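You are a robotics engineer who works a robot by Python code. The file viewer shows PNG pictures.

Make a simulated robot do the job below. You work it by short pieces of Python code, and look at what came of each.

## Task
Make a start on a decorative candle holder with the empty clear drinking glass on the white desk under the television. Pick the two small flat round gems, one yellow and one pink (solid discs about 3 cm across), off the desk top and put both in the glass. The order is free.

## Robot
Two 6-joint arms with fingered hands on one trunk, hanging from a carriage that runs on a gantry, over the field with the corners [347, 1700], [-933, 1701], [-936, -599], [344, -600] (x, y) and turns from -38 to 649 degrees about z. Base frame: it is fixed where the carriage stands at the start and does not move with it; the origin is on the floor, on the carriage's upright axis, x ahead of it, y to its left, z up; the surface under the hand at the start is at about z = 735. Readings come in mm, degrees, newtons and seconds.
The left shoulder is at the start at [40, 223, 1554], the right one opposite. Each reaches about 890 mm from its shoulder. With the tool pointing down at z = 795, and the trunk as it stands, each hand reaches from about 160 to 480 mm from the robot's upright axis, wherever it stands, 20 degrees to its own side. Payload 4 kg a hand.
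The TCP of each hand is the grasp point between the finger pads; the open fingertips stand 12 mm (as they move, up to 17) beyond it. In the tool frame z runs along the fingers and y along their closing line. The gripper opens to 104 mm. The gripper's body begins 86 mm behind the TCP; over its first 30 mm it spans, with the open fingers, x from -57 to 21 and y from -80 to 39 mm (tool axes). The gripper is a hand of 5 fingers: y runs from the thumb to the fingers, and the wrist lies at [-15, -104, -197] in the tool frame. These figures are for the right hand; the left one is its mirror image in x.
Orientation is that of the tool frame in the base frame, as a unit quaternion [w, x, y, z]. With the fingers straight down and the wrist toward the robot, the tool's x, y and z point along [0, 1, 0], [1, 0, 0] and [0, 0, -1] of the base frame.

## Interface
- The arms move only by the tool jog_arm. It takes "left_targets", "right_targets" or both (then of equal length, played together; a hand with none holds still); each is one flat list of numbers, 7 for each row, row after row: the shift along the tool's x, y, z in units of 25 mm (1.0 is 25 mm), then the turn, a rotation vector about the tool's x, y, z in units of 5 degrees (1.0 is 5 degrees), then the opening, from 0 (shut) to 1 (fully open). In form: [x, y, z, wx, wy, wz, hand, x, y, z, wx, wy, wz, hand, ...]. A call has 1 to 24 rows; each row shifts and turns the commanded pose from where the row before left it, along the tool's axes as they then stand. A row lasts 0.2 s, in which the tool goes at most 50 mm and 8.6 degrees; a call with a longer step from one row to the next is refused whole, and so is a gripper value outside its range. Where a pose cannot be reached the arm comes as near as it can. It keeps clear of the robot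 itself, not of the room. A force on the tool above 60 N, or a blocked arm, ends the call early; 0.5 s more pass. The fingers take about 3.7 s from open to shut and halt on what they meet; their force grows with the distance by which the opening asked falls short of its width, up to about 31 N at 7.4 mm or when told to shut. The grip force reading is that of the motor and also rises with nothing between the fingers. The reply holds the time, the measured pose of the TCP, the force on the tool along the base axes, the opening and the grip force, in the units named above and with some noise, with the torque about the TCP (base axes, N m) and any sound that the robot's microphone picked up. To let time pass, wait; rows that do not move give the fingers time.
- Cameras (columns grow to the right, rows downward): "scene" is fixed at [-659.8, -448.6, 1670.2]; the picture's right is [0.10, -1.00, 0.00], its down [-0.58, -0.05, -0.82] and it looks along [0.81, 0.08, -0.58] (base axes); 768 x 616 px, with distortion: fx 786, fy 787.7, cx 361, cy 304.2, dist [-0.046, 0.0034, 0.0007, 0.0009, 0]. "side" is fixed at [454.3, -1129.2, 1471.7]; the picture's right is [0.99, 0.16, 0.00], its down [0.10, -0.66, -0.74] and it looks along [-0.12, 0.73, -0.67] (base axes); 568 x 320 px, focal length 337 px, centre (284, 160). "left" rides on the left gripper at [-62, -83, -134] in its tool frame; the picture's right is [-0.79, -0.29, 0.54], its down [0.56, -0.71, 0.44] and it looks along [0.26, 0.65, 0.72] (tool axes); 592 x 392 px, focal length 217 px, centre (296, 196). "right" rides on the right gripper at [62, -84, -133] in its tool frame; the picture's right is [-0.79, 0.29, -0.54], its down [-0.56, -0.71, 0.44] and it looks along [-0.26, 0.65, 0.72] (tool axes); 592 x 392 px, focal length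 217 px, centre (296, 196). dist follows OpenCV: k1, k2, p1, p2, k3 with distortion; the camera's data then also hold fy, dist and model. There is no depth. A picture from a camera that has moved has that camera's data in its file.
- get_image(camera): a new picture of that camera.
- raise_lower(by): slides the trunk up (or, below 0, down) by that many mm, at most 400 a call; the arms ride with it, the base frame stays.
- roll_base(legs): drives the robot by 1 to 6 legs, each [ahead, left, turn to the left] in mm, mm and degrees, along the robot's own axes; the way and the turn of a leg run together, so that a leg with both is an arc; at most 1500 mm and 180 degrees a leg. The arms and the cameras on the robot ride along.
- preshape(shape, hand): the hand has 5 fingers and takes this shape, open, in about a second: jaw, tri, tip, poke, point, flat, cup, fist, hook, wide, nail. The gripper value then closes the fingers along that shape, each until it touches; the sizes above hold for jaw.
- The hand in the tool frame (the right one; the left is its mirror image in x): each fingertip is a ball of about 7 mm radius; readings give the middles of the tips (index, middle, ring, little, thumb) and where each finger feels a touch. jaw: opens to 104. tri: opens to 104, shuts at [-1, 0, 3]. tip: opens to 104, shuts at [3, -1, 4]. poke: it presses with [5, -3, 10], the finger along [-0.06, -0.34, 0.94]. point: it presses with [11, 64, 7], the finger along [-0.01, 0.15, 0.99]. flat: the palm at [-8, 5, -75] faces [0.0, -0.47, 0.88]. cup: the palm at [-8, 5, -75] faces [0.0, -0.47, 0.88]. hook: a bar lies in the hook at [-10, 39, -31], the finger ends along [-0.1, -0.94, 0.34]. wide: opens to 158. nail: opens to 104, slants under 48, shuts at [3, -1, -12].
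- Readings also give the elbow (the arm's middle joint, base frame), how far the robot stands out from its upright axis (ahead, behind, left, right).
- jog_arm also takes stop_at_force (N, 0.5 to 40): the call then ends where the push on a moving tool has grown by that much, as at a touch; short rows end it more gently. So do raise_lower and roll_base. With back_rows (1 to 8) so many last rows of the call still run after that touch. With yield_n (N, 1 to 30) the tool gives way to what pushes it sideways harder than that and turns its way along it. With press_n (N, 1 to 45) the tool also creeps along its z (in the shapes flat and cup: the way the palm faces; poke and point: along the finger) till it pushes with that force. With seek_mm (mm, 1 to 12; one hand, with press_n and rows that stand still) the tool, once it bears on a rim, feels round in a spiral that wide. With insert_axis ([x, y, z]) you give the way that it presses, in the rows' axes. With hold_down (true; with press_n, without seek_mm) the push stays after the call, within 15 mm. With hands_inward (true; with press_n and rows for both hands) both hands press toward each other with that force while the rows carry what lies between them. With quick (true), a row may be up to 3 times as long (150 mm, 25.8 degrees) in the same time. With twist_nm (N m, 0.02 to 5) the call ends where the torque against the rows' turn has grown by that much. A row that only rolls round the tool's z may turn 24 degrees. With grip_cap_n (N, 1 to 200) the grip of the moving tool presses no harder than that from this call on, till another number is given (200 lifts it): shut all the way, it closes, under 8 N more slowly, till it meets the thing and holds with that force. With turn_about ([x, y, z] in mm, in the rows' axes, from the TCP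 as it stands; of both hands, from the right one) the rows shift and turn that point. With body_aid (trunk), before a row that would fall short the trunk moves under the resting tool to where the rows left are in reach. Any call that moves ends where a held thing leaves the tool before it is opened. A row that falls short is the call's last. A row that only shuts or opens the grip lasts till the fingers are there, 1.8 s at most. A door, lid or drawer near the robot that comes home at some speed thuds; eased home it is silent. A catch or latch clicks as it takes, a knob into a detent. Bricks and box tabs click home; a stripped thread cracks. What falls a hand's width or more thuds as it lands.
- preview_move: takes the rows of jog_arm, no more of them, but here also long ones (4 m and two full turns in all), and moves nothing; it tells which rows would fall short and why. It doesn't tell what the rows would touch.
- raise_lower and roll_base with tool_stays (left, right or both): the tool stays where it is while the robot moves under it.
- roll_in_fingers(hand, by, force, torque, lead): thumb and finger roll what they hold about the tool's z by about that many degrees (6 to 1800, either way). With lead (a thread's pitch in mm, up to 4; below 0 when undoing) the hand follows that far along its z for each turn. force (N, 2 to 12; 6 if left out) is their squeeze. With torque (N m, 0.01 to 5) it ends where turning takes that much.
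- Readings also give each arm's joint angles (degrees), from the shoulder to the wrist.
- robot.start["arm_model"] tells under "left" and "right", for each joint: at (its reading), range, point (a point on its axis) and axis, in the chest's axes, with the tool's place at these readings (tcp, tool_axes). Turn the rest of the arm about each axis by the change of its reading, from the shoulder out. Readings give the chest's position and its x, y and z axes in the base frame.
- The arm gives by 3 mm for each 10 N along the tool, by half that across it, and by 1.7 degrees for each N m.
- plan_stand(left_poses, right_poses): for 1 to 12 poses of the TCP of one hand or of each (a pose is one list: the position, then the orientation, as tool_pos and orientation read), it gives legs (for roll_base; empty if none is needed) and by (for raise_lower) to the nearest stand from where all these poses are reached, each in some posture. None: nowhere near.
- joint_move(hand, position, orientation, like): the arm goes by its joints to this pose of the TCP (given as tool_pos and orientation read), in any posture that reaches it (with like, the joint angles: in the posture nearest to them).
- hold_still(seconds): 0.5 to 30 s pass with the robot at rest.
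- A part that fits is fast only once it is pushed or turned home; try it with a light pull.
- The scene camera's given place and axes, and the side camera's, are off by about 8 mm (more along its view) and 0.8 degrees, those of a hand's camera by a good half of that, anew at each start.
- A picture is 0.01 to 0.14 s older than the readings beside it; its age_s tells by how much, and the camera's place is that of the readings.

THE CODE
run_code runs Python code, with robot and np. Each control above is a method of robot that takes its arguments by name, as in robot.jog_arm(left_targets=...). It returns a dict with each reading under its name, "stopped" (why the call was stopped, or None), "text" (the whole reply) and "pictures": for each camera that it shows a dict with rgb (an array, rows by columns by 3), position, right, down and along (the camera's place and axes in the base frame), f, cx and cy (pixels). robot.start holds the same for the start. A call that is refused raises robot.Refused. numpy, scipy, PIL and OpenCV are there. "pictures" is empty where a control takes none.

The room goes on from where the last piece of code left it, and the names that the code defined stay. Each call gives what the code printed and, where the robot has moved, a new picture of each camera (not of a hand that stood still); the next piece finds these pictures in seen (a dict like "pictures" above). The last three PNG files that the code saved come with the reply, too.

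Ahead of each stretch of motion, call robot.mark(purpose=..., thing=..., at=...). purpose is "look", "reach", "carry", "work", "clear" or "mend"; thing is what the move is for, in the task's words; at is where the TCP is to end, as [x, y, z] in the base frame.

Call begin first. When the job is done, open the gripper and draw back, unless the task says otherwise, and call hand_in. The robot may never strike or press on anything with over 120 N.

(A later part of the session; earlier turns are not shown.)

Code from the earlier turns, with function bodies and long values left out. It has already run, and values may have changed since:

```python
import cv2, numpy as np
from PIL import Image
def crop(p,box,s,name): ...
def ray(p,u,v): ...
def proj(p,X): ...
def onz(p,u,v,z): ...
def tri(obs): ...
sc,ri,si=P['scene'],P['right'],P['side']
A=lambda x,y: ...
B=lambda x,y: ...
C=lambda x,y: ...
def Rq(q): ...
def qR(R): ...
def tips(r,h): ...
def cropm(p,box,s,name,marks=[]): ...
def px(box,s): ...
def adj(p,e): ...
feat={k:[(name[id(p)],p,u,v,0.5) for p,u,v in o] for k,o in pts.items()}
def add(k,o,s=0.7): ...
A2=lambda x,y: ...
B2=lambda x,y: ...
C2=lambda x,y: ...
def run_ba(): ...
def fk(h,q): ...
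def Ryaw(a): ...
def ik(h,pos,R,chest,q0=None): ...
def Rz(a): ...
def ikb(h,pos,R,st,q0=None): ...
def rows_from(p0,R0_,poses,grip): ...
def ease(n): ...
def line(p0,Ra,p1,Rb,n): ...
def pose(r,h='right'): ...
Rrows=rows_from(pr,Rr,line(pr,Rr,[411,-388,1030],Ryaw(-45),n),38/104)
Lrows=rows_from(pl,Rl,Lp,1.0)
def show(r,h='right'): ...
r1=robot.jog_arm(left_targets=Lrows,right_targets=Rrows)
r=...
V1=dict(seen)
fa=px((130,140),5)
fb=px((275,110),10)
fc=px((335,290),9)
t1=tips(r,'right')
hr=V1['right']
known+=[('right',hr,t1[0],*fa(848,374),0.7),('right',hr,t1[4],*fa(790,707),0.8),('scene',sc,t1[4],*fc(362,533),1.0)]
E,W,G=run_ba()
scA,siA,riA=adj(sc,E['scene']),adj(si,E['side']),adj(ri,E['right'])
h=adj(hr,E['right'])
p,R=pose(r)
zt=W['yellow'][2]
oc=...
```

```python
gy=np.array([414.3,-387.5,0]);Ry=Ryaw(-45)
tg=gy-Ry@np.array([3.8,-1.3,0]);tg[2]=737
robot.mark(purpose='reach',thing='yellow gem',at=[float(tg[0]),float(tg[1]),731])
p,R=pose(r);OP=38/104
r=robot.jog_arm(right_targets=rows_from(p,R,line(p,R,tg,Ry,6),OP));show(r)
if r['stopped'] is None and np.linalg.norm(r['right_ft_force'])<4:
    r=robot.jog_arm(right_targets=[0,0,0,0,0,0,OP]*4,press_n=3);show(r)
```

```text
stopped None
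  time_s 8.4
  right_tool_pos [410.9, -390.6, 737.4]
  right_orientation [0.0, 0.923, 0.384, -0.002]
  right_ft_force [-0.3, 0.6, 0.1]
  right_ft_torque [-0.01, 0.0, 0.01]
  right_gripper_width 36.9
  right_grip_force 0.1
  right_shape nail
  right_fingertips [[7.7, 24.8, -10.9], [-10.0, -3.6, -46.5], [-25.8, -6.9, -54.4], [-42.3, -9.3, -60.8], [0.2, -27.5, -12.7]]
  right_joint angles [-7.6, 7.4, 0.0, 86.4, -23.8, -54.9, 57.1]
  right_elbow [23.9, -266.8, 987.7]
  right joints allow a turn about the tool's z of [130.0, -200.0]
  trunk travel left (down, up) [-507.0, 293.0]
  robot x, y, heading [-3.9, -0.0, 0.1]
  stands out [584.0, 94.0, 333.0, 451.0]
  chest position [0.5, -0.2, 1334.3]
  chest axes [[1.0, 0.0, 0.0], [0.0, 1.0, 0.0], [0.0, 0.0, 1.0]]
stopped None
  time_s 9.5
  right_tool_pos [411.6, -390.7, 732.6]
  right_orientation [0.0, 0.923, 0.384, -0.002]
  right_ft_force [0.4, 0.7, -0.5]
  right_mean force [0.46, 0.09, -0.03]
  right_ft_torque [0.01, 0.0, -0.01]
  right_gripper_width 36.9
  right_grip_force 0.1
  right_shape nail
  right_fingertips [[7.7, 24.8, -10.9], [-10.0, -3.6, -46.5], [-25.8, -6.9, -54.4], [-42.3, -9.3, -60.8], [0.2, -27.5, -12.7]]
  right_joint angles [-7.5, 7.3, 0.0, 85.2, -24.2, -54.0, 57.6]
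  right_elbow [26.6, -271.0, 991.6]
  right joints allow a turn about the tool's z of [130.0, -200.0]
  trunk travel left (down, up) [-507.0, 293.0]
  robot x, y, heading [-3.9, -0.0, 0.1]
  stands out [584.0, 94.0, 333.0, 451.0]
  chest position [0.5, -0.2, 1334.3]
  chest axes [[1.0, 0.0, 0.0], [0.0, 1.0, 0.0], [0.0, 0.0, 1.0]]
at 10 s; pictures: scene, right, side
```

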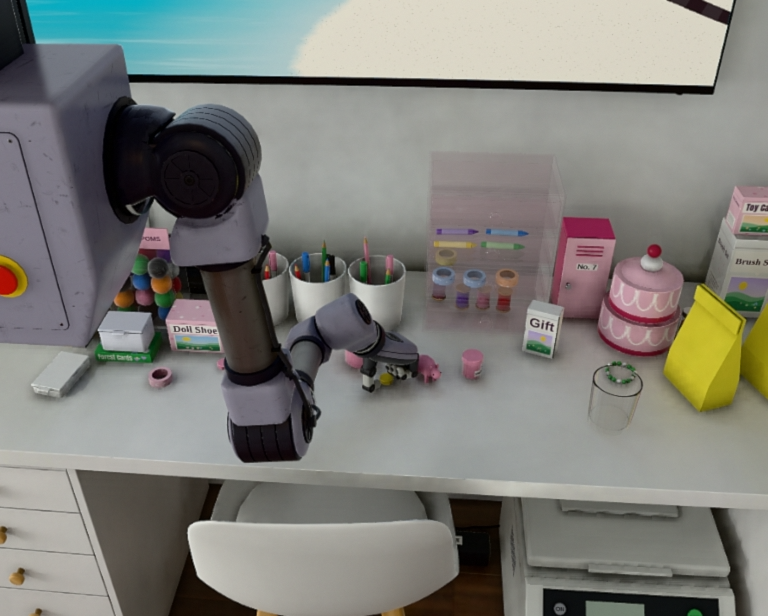

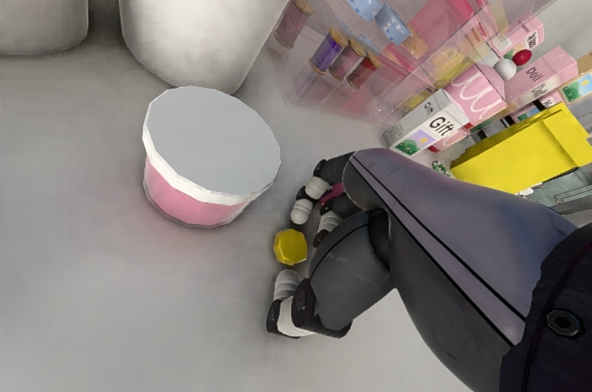

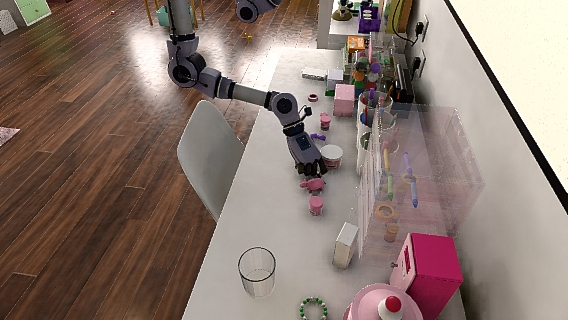

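```python
V2=dict(seen);h=adj(seen['right'],E['right'])
cropm(h,(250,180,350,320),8,'a.png',list(tips(r,'right')[[0,4]])+[W['yellow']])
```

```text
at 10 s; pictures: a.png
```

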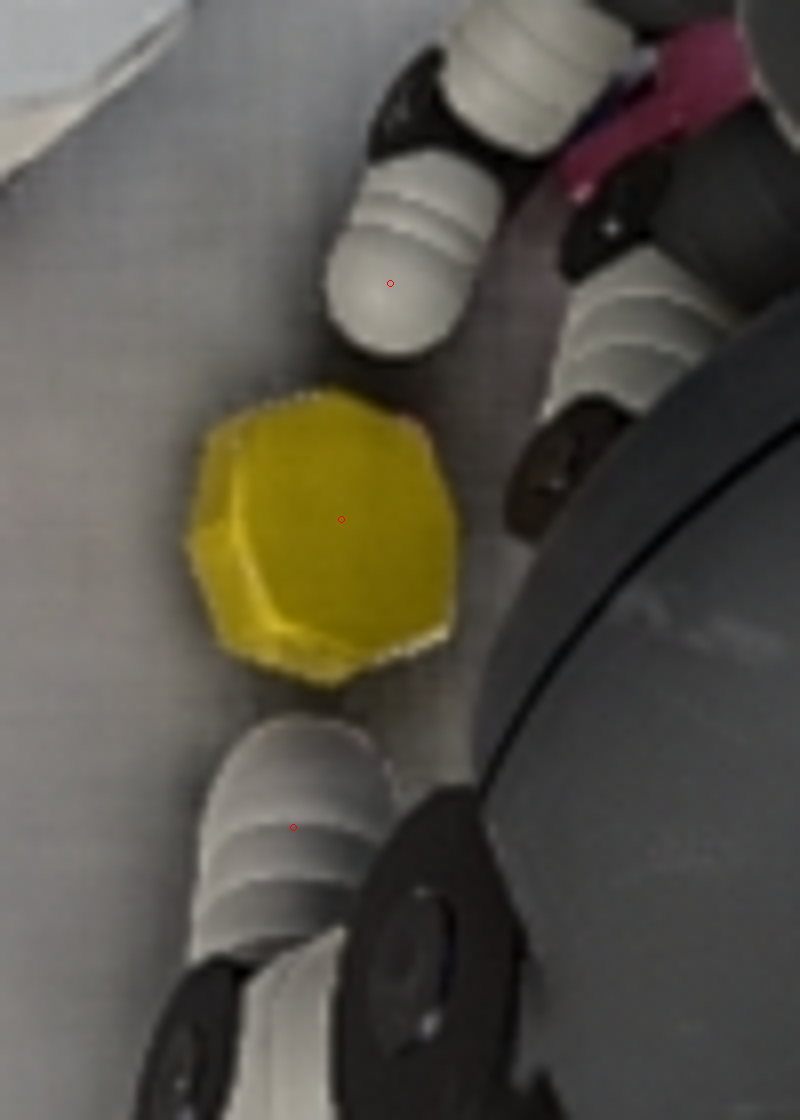

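```python
def brief(r): print(r['stopped'],{k[6:]:v for k,v in r.items() if k.startswith('right_') and k[6:] not in('shape','elbow','joint angles','ft_torque')},{k:v for k,v in r.items() if not k.startswith(('right_','left','chest','trunk','stands','text','pictures','stopped'))})
r=robot.jog_arm(right_targets=[0,0,0,0,0,0,OP]*5,press_n=3);brief(r)
if r['right_ft_force'][2]>1.3:
    r=robot.jog_arm(right_targets=[0,0,0,0,0,0,0]*2,press_n=3,grip_cap_n=5);brief(r)
```

```text
None {'tool_pos': [411.5, -391.4, 730.1], 'orientation': [0.002, 0.923, 0.384, -0.001], 'ft_force': [-0.2, -0.9, 2.1], 'mean force': [-0.05, -0.26, 1.39], 'gripper_width': 37.7, 'grip_force': 0.2, 'fingertips': [[8.0, 24.8, -12.1], [-10.0, -3.6, -46.5], [-25.8, -6.9, -54.4], [-42.3, -9.3, -60.8], [0.2, -27.5, -12.7]], 'touch': [[11.9, 20.1, -5.6], None, None, None, [4.8, -21.7, -5.2]]} {'time_s': 10.7, "right joints allow a turn about the tool's z of": [130.0, -200.0], 'robot x, y, heading': [-3.9, -0.0, 0.1]}
None {'tool_pos': [411.3, -391.1, 729.6], 'orientation': [0.001, 0.923, 0.384, -0.001], 'ft_force': [-1.2, 1.2, 3.4], 'mean force': [-0.2, 0.71, 2.82], 'gripper_width': 21.0, 'grip_force': 5.3, 'fingertips': [[6.6, 14.6, -12.6], [-9.3, -4.2, -54.0], [-26.0, -6.9, -61.8], [-42.5, -9.6, -67.2], [-0.9, -19.3, -13.7]], 'touch': [[6.4, 11.0, -10.3], None, None, None, [2.5, -15.0, -12.2]]} {'time_s': 12.6, "right joints allow a turn about the tool's z of": [130.0, -200.0], 'robot x, y, heading': [-3.9, -0.0, 0.1]}
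at 13 s; pictures: scene, right, side
```

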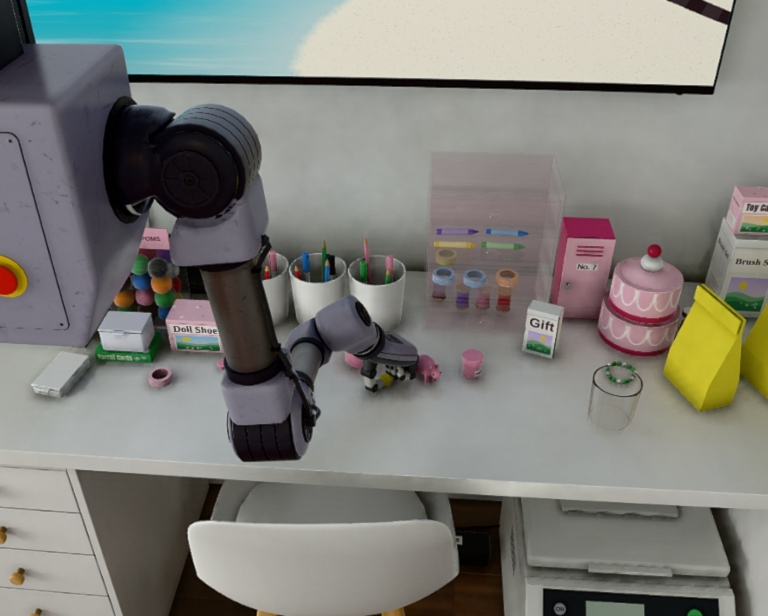

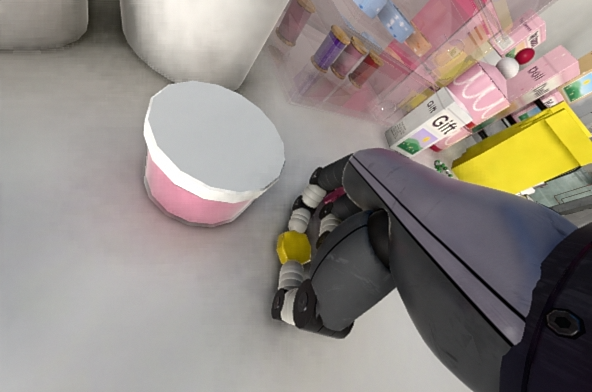

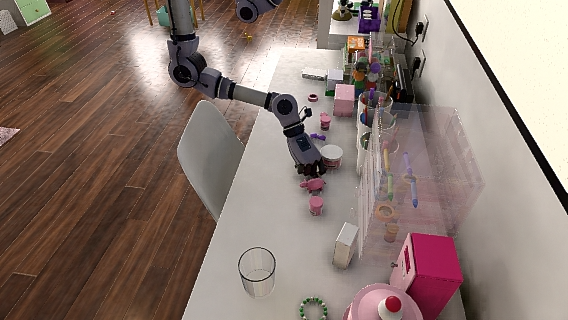

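```python
from scipy.interpolate import PchipInterpolator
def curve(ctrl,steps_n,v0=8,vmax=42,v1=8,acc=8):
    # smooth (Bezier) curve, sampled with a speed ramp
    from math import comb
    c=np.array(ctrl,float);k=len(c)-1;t=np.linspace(0,1,600)[:,None]
    B_=sum(comb(k,i)*t**i*(1-t)**(k-i)*c[i] for i in range(k+1))
    s=np.r_[0,np.cumsum(np.linalg.norm(np.diff(B_,axis=0),axis=1))]
    i=np.arange(steps_n);v=np.minimum(np.minimum(v0+acc*i,v1+acc*i[::-1]),vmax).astype(float)
    v*=s[-1]/v.sum();ss=np.cumsum(v);print('steps',v)
    return [np.array([np.interp(a,s,B_[:,j]) for j in range(3)]) for a in ss]
p,R=pose(r);Rg=Ryaw(-45)
tg=np.array([G[0],G[1],0])-Rg@np.array([3,-2,0]);tg[2]=838
robot.mark(purpose='carry',thing='yellow gem',at=[float(tg[0]),float(tg[1]),824])
up=[p+[0,0,8*i] for i in range(1,4)]
pp=up+curve([up[-1],up[-1]+[0,0,70],up[-1]+[0,0,120],up[-1]+[-10,-30,125],tg+[15,80,45],tg+[0,0,35],tg],17,v0=14)
print(np.array(pp))
rows=rows_from(p,R,[(a,Rg) for a in pp],0)
pv=robot.preview_move(right_targets=rows)['text'];print(pv)
if pv.startswith('every row'):
    r=robot.jog_arm(right_targets=rows);brief(r)
```

```text
steps [12.  18.8 25.7 32.5 35.9 35.9 35.9 35.9 35.9 35.9 35.9 35.9 34.2 27.4
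 20.5 13.7  6.8]
[[ 411.3 -391.1  737.6]
 [ 411.3 -391.1  745.6]
 [ 411.3 -391.1  753.6]
 [ 411.3 -391.1  765.6]
 [ 411.2 -391.5  784.4]
 [ 410.5 -394.4  809.8]
 [ 407.  -409.2  838. ]
 [ 400.5 -439.4  855.9]
 [ 393.3 -473.4  864.8]
 [ 386.2 -508.2  869.7]
 [ 379.1 -543.3  872.4]
 [ 372.  -578.5  873.7]
 [ 365.1 -613.7  873.9]
 [ 358.1 -649.   872.9]
 [ 351.3 -684.1  870.7]
 [ 344.8 -717.5  866.8]
 [ 339.8 -743.8  861.4]
 [ 336.2 -762.6  854. ]
 [ 334.4 -772.   844.6]
 [ 334.2 -773.5  838. ]]
every row is in reach
right fingertips at the last pose, as now bent (base frame): [[349.0, -778.0, 849.0], [323.0, -776.0, 891.0], [310.0, -786.0, 899.0], [297.0, -795.0, 904.0], [319.0, -758.0, 851.0]]
stopped in row 15 (right hand): the held thing left the tool; the commanded pose is now the measured one {'tool_pos': [352.3, -675.5, 871.6], 'orientation': [0.001, 0.925, 0.381, -0.001], 'ft_force': [-0.4, -0.1, 0.5], 'gripper_width': 2.2, 'grip_force': 0.0, 'fingertips': [[5.7, 5.2, -12.4], [-9.6, -3.7, -47.4], [-26.6, -8.1, -54.7], [-42.2, -10.4, -62.2], [1.3, -10.6, -13.7]]} {'time_s': 16.3, "right joints allow a turn about the tool's z of": [130.0, -30.0], 'robot x, y, heading': [-3.9, -0.0, 0.1], 'heard': 'thud'}
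at 16 s; pictures: scene, right, side
```

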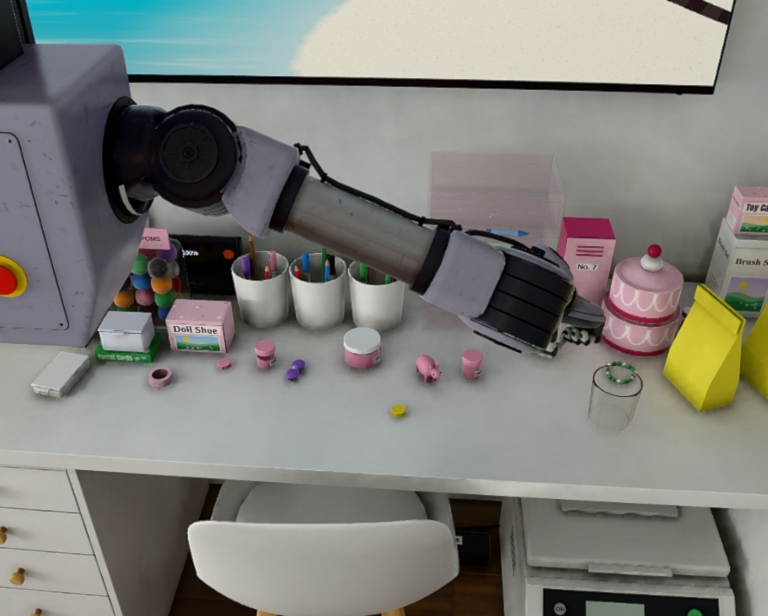

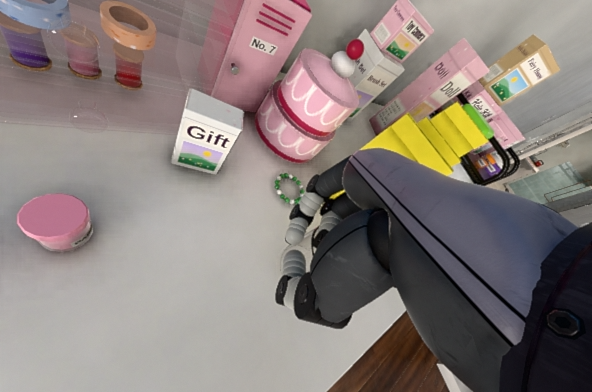

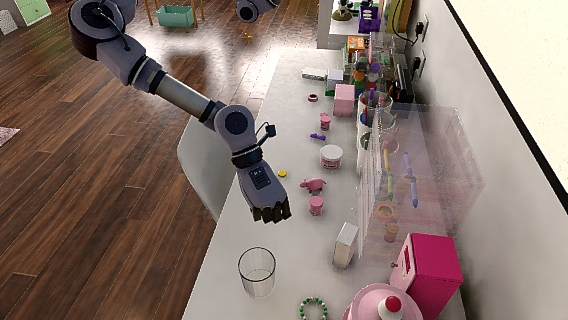

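```python
V3=dict(seen);rV3=r
cropm(adj(seen['scene'],E['scene']),(370,340,490,430),10,'a.png')
cropm(adj(seen['side'],E['side']),(265,155,335,200),14,'b.png')
h=adj(V2['right'],E['right'])
im=V2['right']['rgb'][222:272,266:316].astype(float);im=np.clip((im/255)**0.8*330,0,255).astype(np.uint8)
Image.fromarray(im).resize((1000,1000),Image.LANCZOS).save('c.png')
f8=px((250,180),8)
for top,bo in[((238,515),(187,543)),((275,622),(220,648)),((362,658),(325,690)),((248,420),(205,435))]:
    Xb=onz(h,*f8(*bo),735);o,d=ray(h,*f8(*top));s=((Xb-o)[:2]@d[:2])/(d[:2]@d[:2]);print(Xb,o+s*d,np.linalg.norm(Xb[:2]-gy[:2]))
for z in(741,743,745):
    oc=np.array([onz(h,*f8(*a),z) for a in[(238,515),(275,622),(362,658),(447,632),(460,525),(420,432),(335,392),(248,420)]]);print(z,oc.mean(0),np.linalg.norm(oc-oc.mean(0),axis=1))
```

```text
[ 417.3 -376.6  735. ] [ 417.2 -376.6  744.2] 11.309488416000882
[ 407.7 -376.4  735. ] [ 407.8 -376.4  744.5] 12.938485884413007
[ 401.1 -385.4  735. ] [ 402.5 -385.4  742. ] 13.338444082993787
[ 426.3 -382.1  735. ] [ 425.3 -382.4  742. ] 13.130063486581607
741 [ 414.1 -390.   741. ] [11.8 12.8 12.2 13.6 12.6 13.1 12.5 13.4]
743 [ 413.9 -388.5  743. ] [11.7 12.6 12.  13.4 12.4 12.9 12.3 13.2]
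745 [ 413.7 -387.   745. ] [11.5 12.4 11.8 13.1 12.2 12.7 12.1 13. ]
at 16 s; pictures: a.png, b.png, c.png
```

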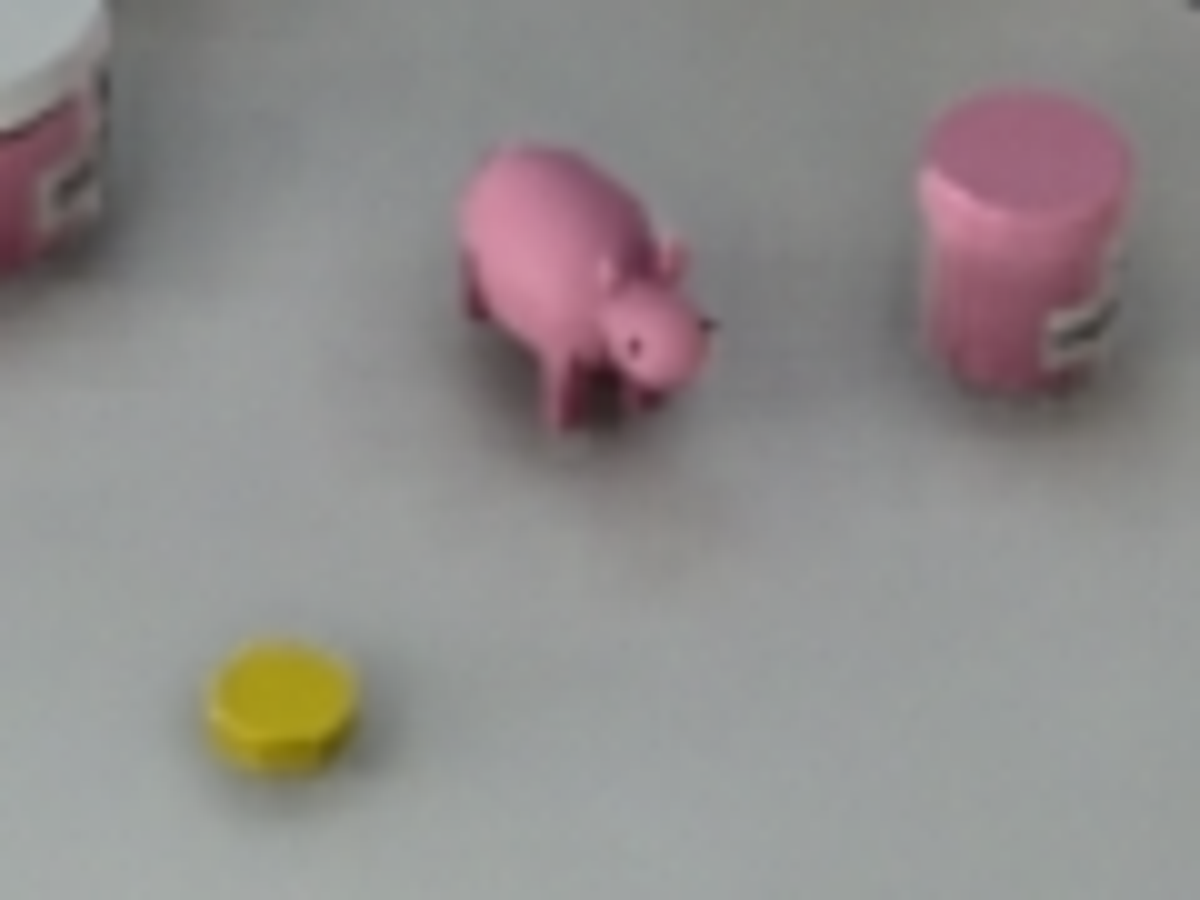

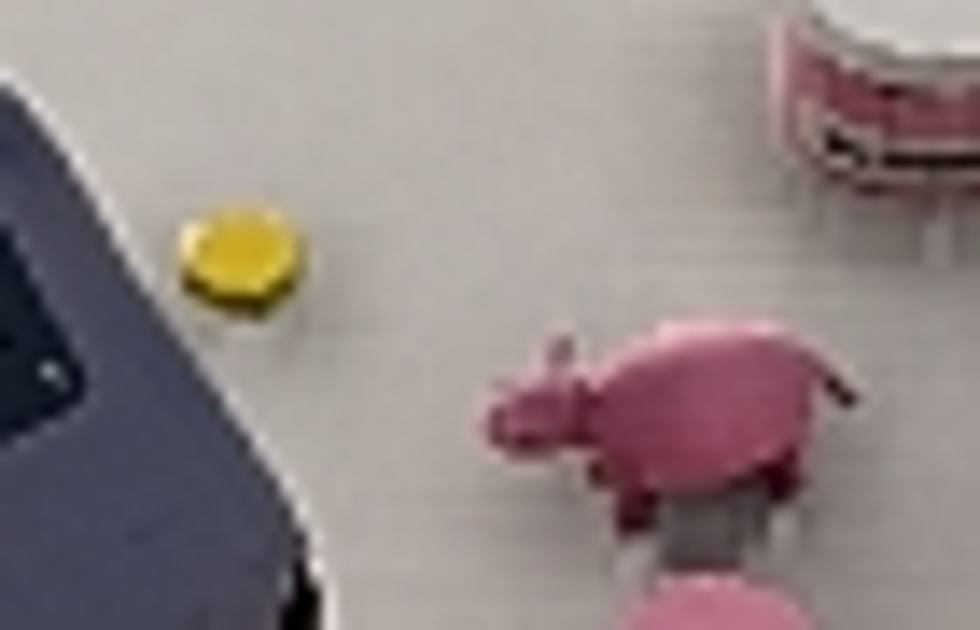

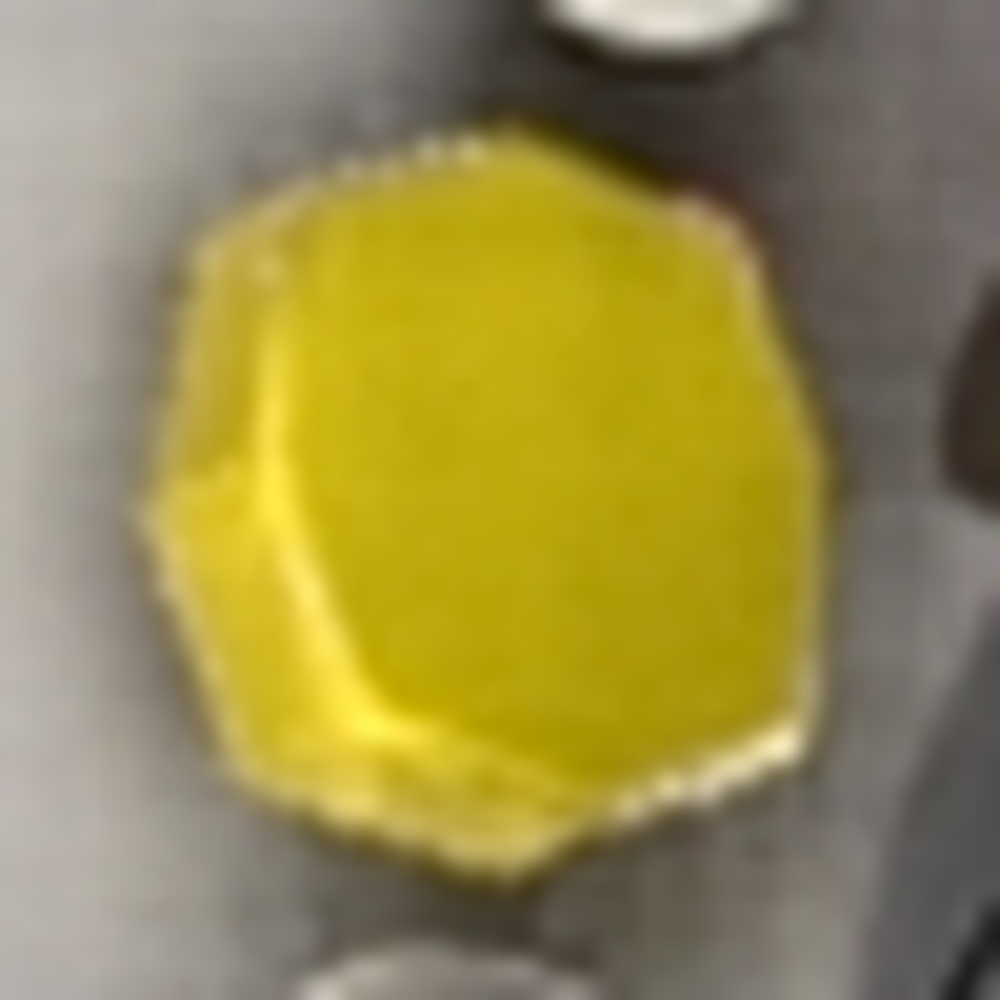

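```python
gy2,e=tri([(scA,*px((370,340),10)(283,692)),(siA,*px((265,155),14)(240,250))]);print(gy2,e)
Ry=Ryaw(-38)
tg=gy2-Ry@np.array([-1,0,0]);tg[2]=775
robot.mark(purpose='mend',thing='yellow gem',at=[float(tg[0]),float(tg[1]),746])
r=robot.preshape(shape='tri',hand='right');brief(r)
p,R=pose(r);OP=38/104
pp=curve([p,p+[-10,120,5],tg+[0,-20,80],tg],13,v0=12,v1=8)
RR=[b for a,b in line(p,R,tg,Ry,13)]
rows=rows_from(p,R,list(zip(pp,RR)),OP)
pv=robot.preview_move(right_targets=rows)['text'];print(pv)
if pv.startswith('every row'):
    r=robot.jog_arm(right_targets=rows);brief(r)
```

```text
[ 331.8 -412.4  743.9] [array([-0. , -0.1]), array([-0. ,  0.1])]
None {'tool_pos': [352.4, -675.2, 871.6], 'orientation': [0.001, 0.925, 0.38, -0.001], 'ft_force': [0.7, -0.5, 0.5], 'gripper_width': 95.8, 'grip_force': 0.2, 'fingertips': [[11.0, 57.0, 3.9], [-10.2, 56.2, 4.1], [-26.6, -8.1, -54.7], [-42.2, -10.4, -62.2], [-0.4, -57.3, 2.1]]} {'time_s': 17.2, 'robot x, y, heading': [-3.9, -0.0, 0.1]}
steps [ 9.4 15.7 22.  28.2 32.9 32.9 32.9 32.9 31.4 25.1 18.8 12.5  6.3]
every row is in reach
right fingertips at the last pose, as now bent (base frame): [[384.0, -439.0, 771.0], [373.0, -456.0, 770.0], [310.0, -428.0, 829.0], [299.0, -439.0, 836.0], [286.0, -376.0, 773.0]]
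None {'tool_pos': [331.6, -412.7, 775.1], 'orientation': [-0.001, 0.9, 0.437, 0.0], 'ft_force': [-0.3, 0.7, -0.3], 'gripper_width': 37.5, 'grip_force': 0.1, 'fingertips': [[8.0, 25.7, 4.0], [-9.9, 25.3, 3.9], [-26.6, -8.1, -54.7], [-42.2, -10.4, -62.2], [-0.7, -26.8, 3.3]]} {'time_s': 20.8, "right joints allow a turn about the tool's z of": [100.0, -170.0], 'robot x, y, heading': [-3.9, -0.0, 0.1]}
at 21 s; pictures: scene, right, side
```

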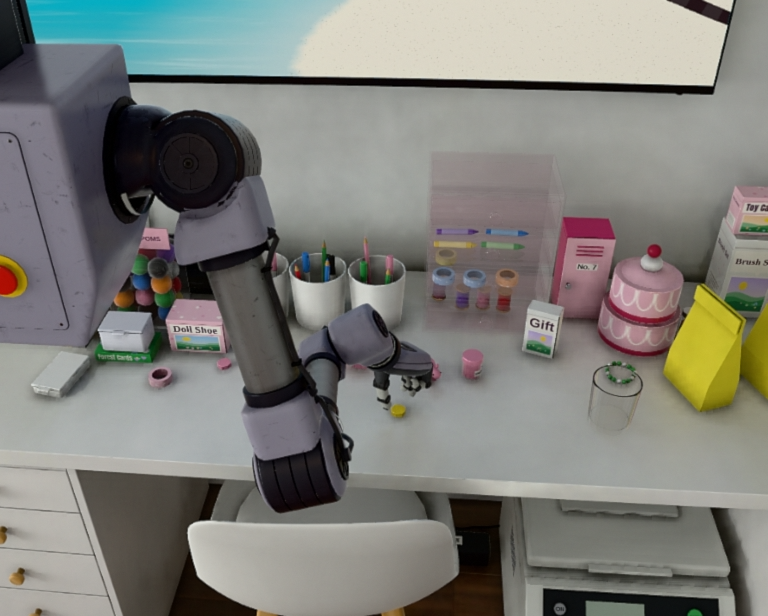

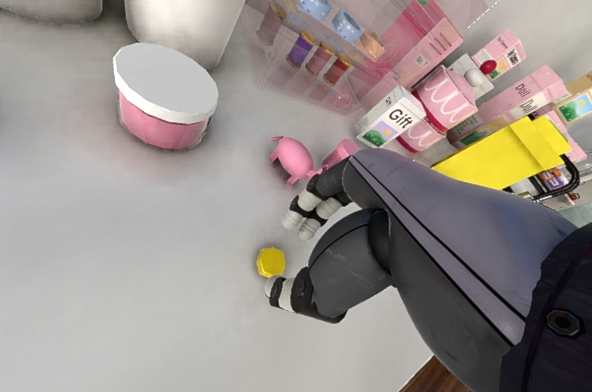

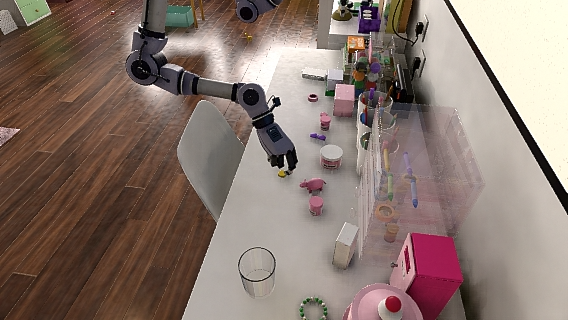

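```python
V4=dict(seen);rV4=r;h=adj(seen['right'],E['right'])
cropm(h,(240,165,360,325),8,'a.png',list(tips(r,'right')[[0,1,4]])+[gy2])
cropm(adj(seen['scene'],E['scene']),(355,335,445,425),10,'b.png',list(tips(r,'right')[[0,1,4]])+[gy2])
cropm(adj(seen['side'],E['side']),(250,130,320,190),14,'c.png',list(tips(r,'right')[[0,1,4]])+[gy2])
```

```text
at 21 s; pictures: a.png, b.png, c.png
```

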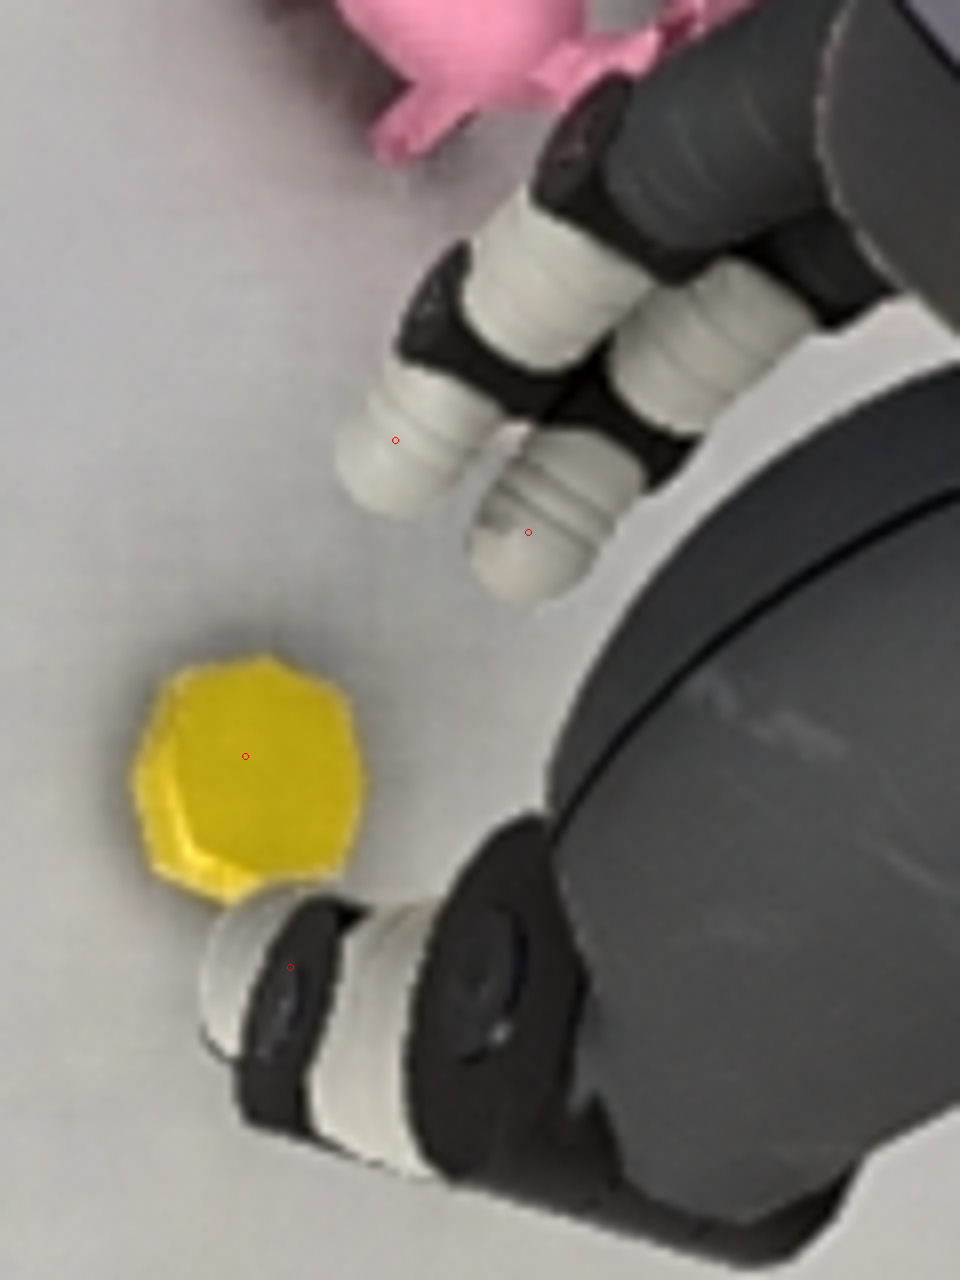

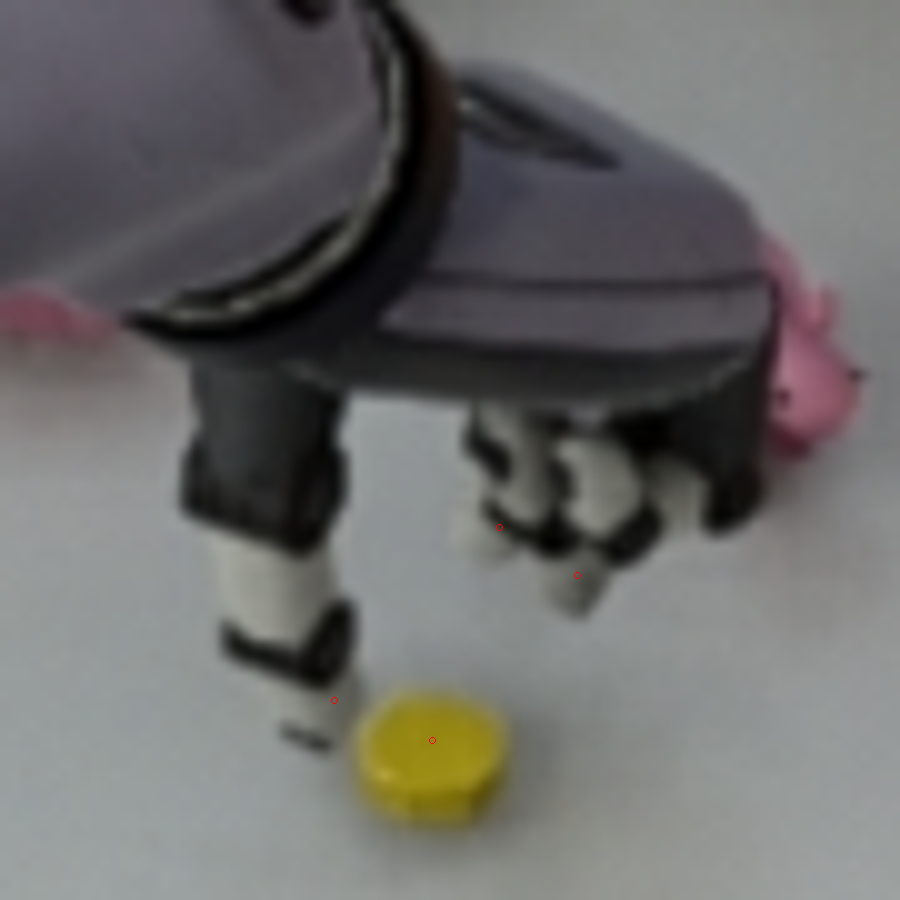

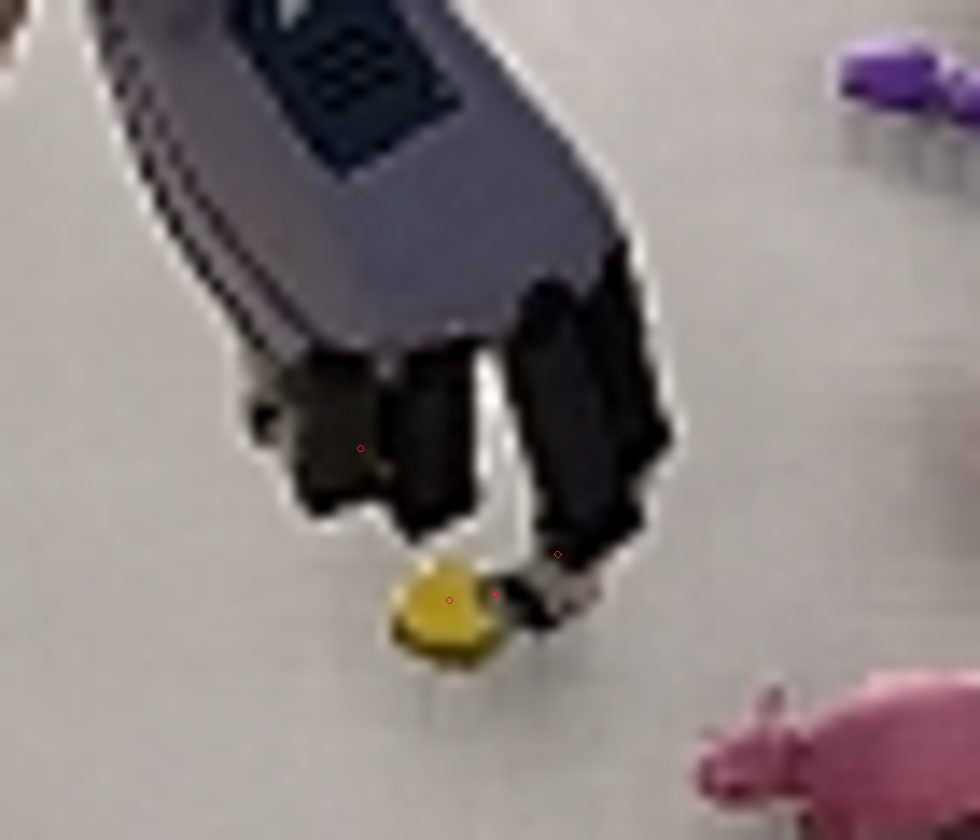

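```python
f8=px((240,165),8)
oc=np.array([onz(h,*f8(*a),743.8) for a in[(185,678),(265,655),(345,688),(366,778),(345,865),(268,882),(195,848),(172,760)]]);c=oc.mean(0)
print(c,np.linalg.norm(oc-c,axis=1),np.degrees(np.arctan2(*(oc-c)[:,1::-1].T)))
c=0.75*c+0.25*gy2
tg=c-Ry@np.array([-1,0,0]);tg[2]=747.5
p,R=pose(r)
r=robot.jog_arm(right_targets=rows_from(p,R,line(p,R,tg,Ry,3),OP));brief(r)
r=robot.jog_arm(right_targets=[0,0,0,0,0,0,OP]*5,press_n=3);brief(r)
if r['right_ft_force'][2]>1.3:
    r=robot.jog_arm(right_targets=[0,0,0,0,0,0,0]*2,press_n=3,grip_cap_n=4);brief(r)
```

```text
[ 330.2 -415.   743.8] [13.3 12.2 13.6 12.1 13.2 11.8 12.3 11.4] [  35.2  -12.   -59.5 -105.3 -150.8  164.7  121.3   76.2]
None {'tool_pos': [332.3, -413.0, 748.6], 'orientation': [-0.001, 0.898, 0.441, 0.0], 'ft_force': [0.0, -0.7, 2.2], 'gripper_width': 37.5, 'grip_force': 0.0, 'fingertips': [[8.0, 25.7, 4.0], [-9.9, 25.3, 3.9], [-26.6, -8.1, -54.7], [-42.2, -10.4, -62.2], [-0.7, -26.8, 3.3]], 'touch': [[11.5, 27.0, 11.9], None, None, None, [3.2, -30.9, 11.8]]} {'time_s': 21.6, "right joints allow a turn about the tool's z of": [120.0, -180.0], 'robot x, y, heading': [-3.9, -0.0, 0.1]}
None {'tool_pos': [332.1, -413.1, 748.6], 'orientation': [-0.001, 0.898, 0.441, 0.001], 'ft_force': [-0.8, -0.8, 3.5], 'mean force': [-0.04, 0.15, 2.99], 'gripper_width': 37.5, 'grip_force': 0.0, 'fingertips': [[8.0, 25.7, 4.0], [-9.9, 25.3, 3.9], [-26.6, -8.1, -54.7], [-42.2, -10.4, -62.2], [-0.7, -26.8, 3.3]], 'touch': [[12.1, 26.5, 12.1], None, None, None, [3.7, -30.5, 12.0]]} {'time_s': 23.0, "right joints allow a turn about the tool's z of": [120.0, -180.0], 'robot x, y, heading': [-3.9, -0.0, 0.1]}
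None {'tool_pos': [332.8, -413.4, 748.2], 'orientation': [-0.001, 0.898, 0.441, 0.001], 'ft_force': [-0.1, 0.4, 0.8], 'mean force': [0.41, 0.52, 1.56], 'gripper_width': 18.0, 'grip_force': 4.3, 'fingertips': [[7.5, 15.0, 3.3], [-10.4, 14.7, 4.3], [-26.2, -7.7, -60.3], [-41.9, -10.0, -66.3], [-0.4, -20.3, 3.3]], 'touch': [[6.5, 11.5, 6.4], [-5.8, 11.0, 3.6], None, None, [1.2, -15.2, 2.3]]} {'time_s': 24.8, "right joints allow a turn about the tool's z of": [120.0, -180.0], 'robot x, y, heading': [-3.9, -0.0, 0.1]}
at 25 s; pictures: scene, right, side
```

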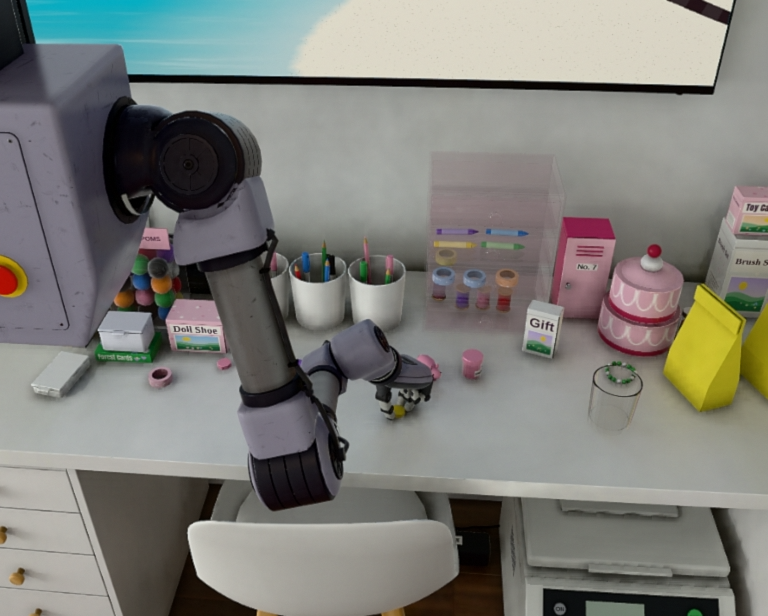

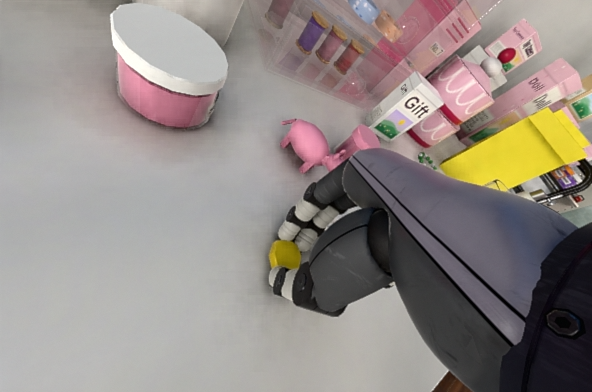

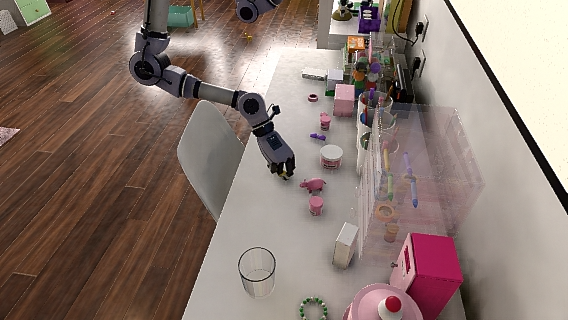

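```python
V5=dict(seen);p,R=pose(r)
robot.mark(purpose='carry',thing='yellow gem',at=[335,-770,815])
up=[p+[0,0,8],p+[0,0,16]]
pp=up+curve([up[-1],up[-1]+[0,0,12],up[-1]+[-8,-50,12],[324,-550,780]],9,v0=8,acc=5,vmax=22)
r=robot.jog_arm(right_targets=rows_from(p,R,[(a,R) for a in pp],0));brief(r)
g=robot.get_image(camera='right')['pictures']['right']
Image.fromarray(np.hstack([V5['right']['rgb'][200:310,250:340],g['rgb'][200:310,250:340]])).resize((1440,880),Image.BICUBIC).save('a.png')
```

```text
steps [ 7.8 12.7 17.6 21.5 21.5 21.5 17.6 12.7  7.8]
None {'tool_pos': [324.2, -549.9, 780.0], 'orientation': [0.001, 0.898, 0.44, -0.002], 'ft_force': [-0.3, 0.2, 0.1], 'gripper_width': 18.0, 'grip_force': 3.6, 'fingertips': [[7.5, 15.0, 3.3], [-10.4, 14.7, 4.3], [-27.1, -5.7, -61.4], [-42.0, -8.4, -68.8], [-0.4, -20.3, 3.3]], 'touch': [[3.6, 10.6, 3.6], [-5.7, 10.8, 3.6], None, None, [-0.5, -14.0, 2.9]]} {'time_s': 27.5, "right joints allow a turn about the tool's z of": [150.0, -40.0], 'robot x, y, heading': [-3.9, -0.0, 0.1]}
at 27 s; pictures: scene, right, side, a.png
```

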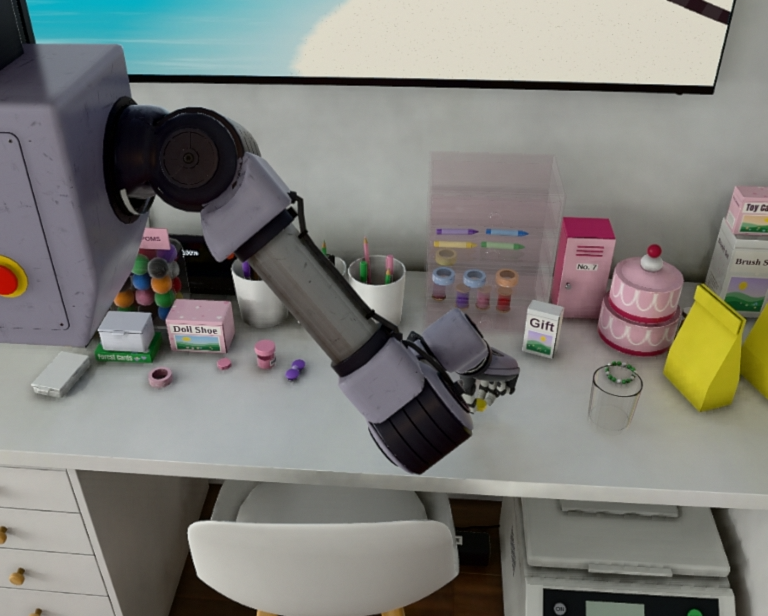

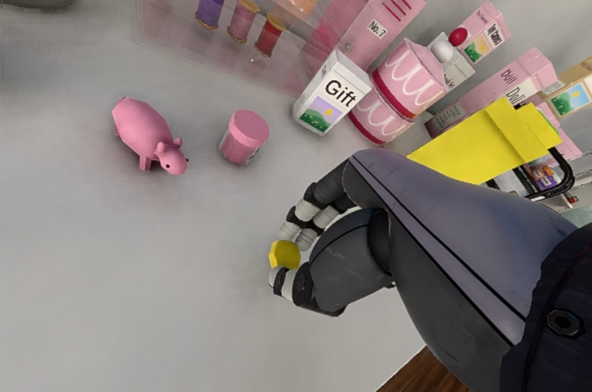

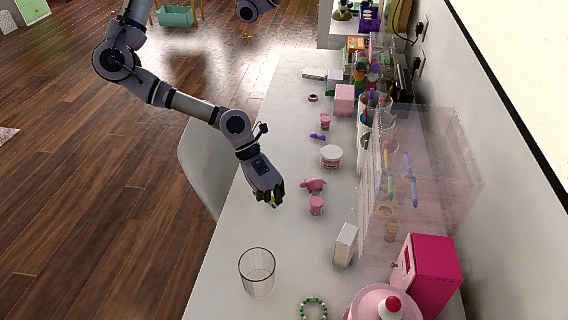

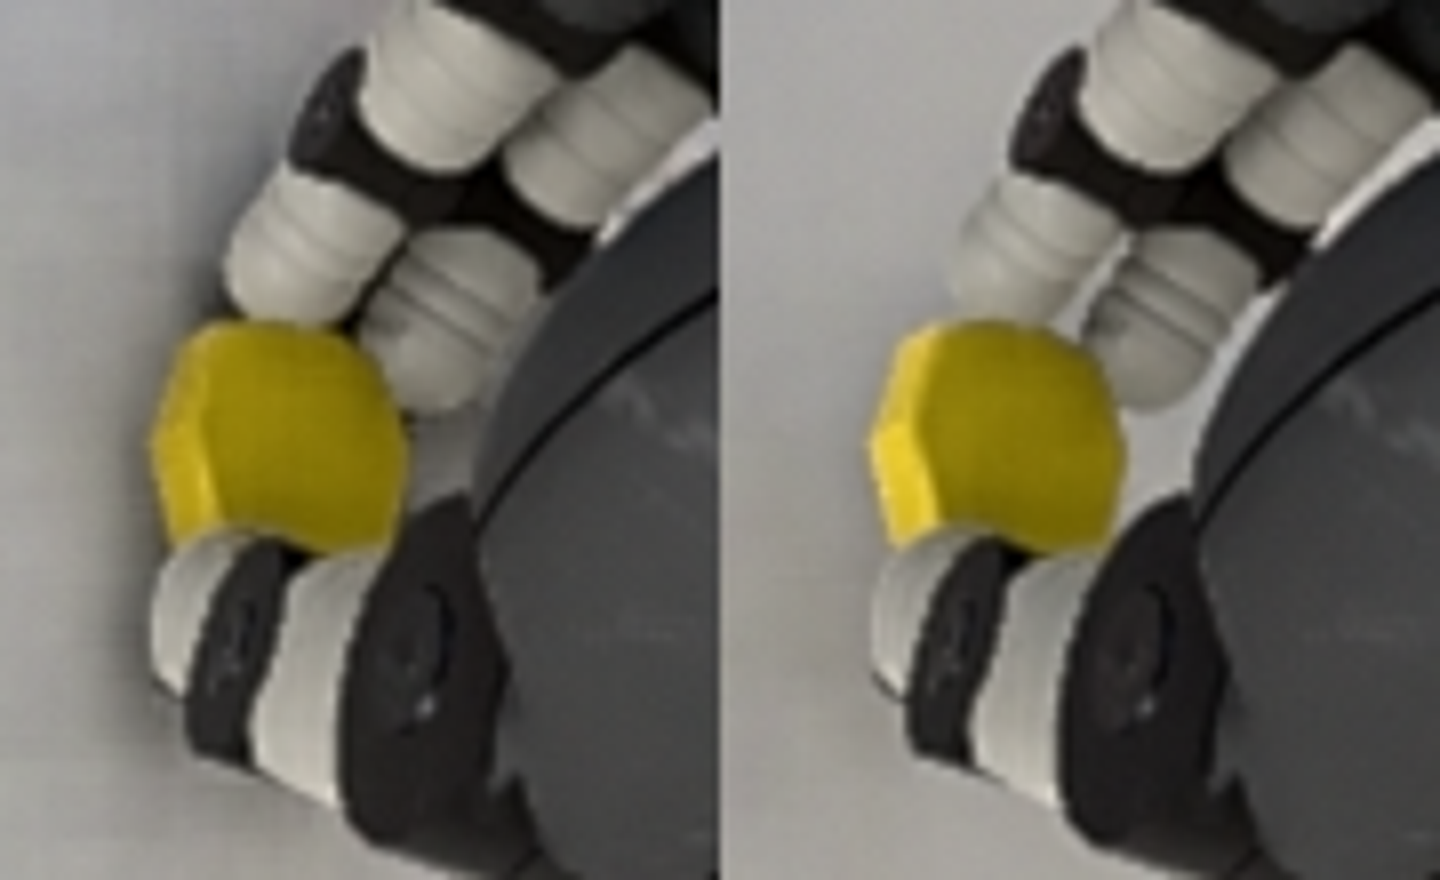

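```python
p,R=pose(r);Rg=Ryaw(-45)
tg=np.array([G[0],G[1],0])-Rg@np.array([-1,-1.5,0]);tg[2]=852
robot.mark(purpose='carry',thing='yellow gem',at=[float(tg[0]),float(tg[1]),824])
pp=curve([p,p+[0,-50,25],p+[4,-90,110],tg+[0,40,25],tg],12,v0=10,acc=6,vmax=30,v1=7);print(np.array(pp))
RR=[b for a,b in line(p,R,tg,Rg,12)]
rows=rows_from(p,R,list(zip(pp,RR)),0)
pv=robot.preview_move(right_targets=rows)['text'];print(pv)
if pv.startswith('every row'):
    r=robot.jog_arm(right_targets=rows);brief(r)
def glassviews():
    circ=[np.array([G[0]+G[3]*np.cos(a),G[1]+G[3]*np.sin(a),G[2]]) for a in np.linspace(0,2*np.pi,24,endpoint=False)]
    tt=list(tips(r,'right')[[0,1,4]]);o={}
    for c,box,s,n in[('right',(210,170,370,340),6,'a.png'),('scene',(565,330,665,440),9,'b.png'),('side',(215,215,305,310),10,'c.png')]:
        o[c]=robot.get_image(camera=c)['pictures'][c]
        cropm(adj(o[c],E[c]),box,s,n,circ+tt)
    return o
V6=glassviews()
```

```text
steps [ 9.6 15.4 21.2 27.  28.9 28.9 28.9 28.9 24.1 18.3 12.5  6.7]
[[ 324.2 -558.2  784.8]
 [ 324.5 -570.7  793.9]
 [ 325.  -586.8  807.7]
 [ 326.1 -607.2  825.3]
 [ 327.7 -630.4  842.6]
 [ 329.6 -655.6  856.5]
 [ 331.8 -683.   865.5]
 [ 333.9 -711.6  868.3]
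 [ 335.4 -735.5  865.6]
 [ 336.2 -753.   860.5]
 [ 336.6 -764.4  855.3]
 [ 336.6 -770.3  852. ]]
every row is in reach
right fingertips at the last pose, as now bent (base frame): [[351.0, -776.0, 848.0], [339.0, -788.0, 847.0], [312.0, -785.0, 913.0], [300.0, -794.0, 919.0], [321.0, -756.0, 848.0]]
None {'tool_pos': [334.0, -771.1, 849.6], 'orientation': [0.001, 0.924, 0.383, 0.002], 'ft_force': [-0.3, 0.9, 0.1], 'gripper_width': 16.9, 'grip_force': 4.0, 'fingertips': [[6.3, 14.4, 4.5], [-10.2, 15.2, 3.0], [-27.1, -5.7, -61.4], [-42.0, -8.4, -68.8], [-2.2, -20.1, 3.2]], 'touch': [[4.6, 10.5, 4.0], [-5.9, 10.2, 4.4], None, None, [0.9, -15.0, 2.8]]} {'time_s': 30.3, "right joints allow a turn about the tool's z of": [90.0, -10.0], 'robot x, y, heading': [-3.9, -0.0, 0.1]}
at 30 s; pictures: scene, right, side, a.png, b.png, c.png
```

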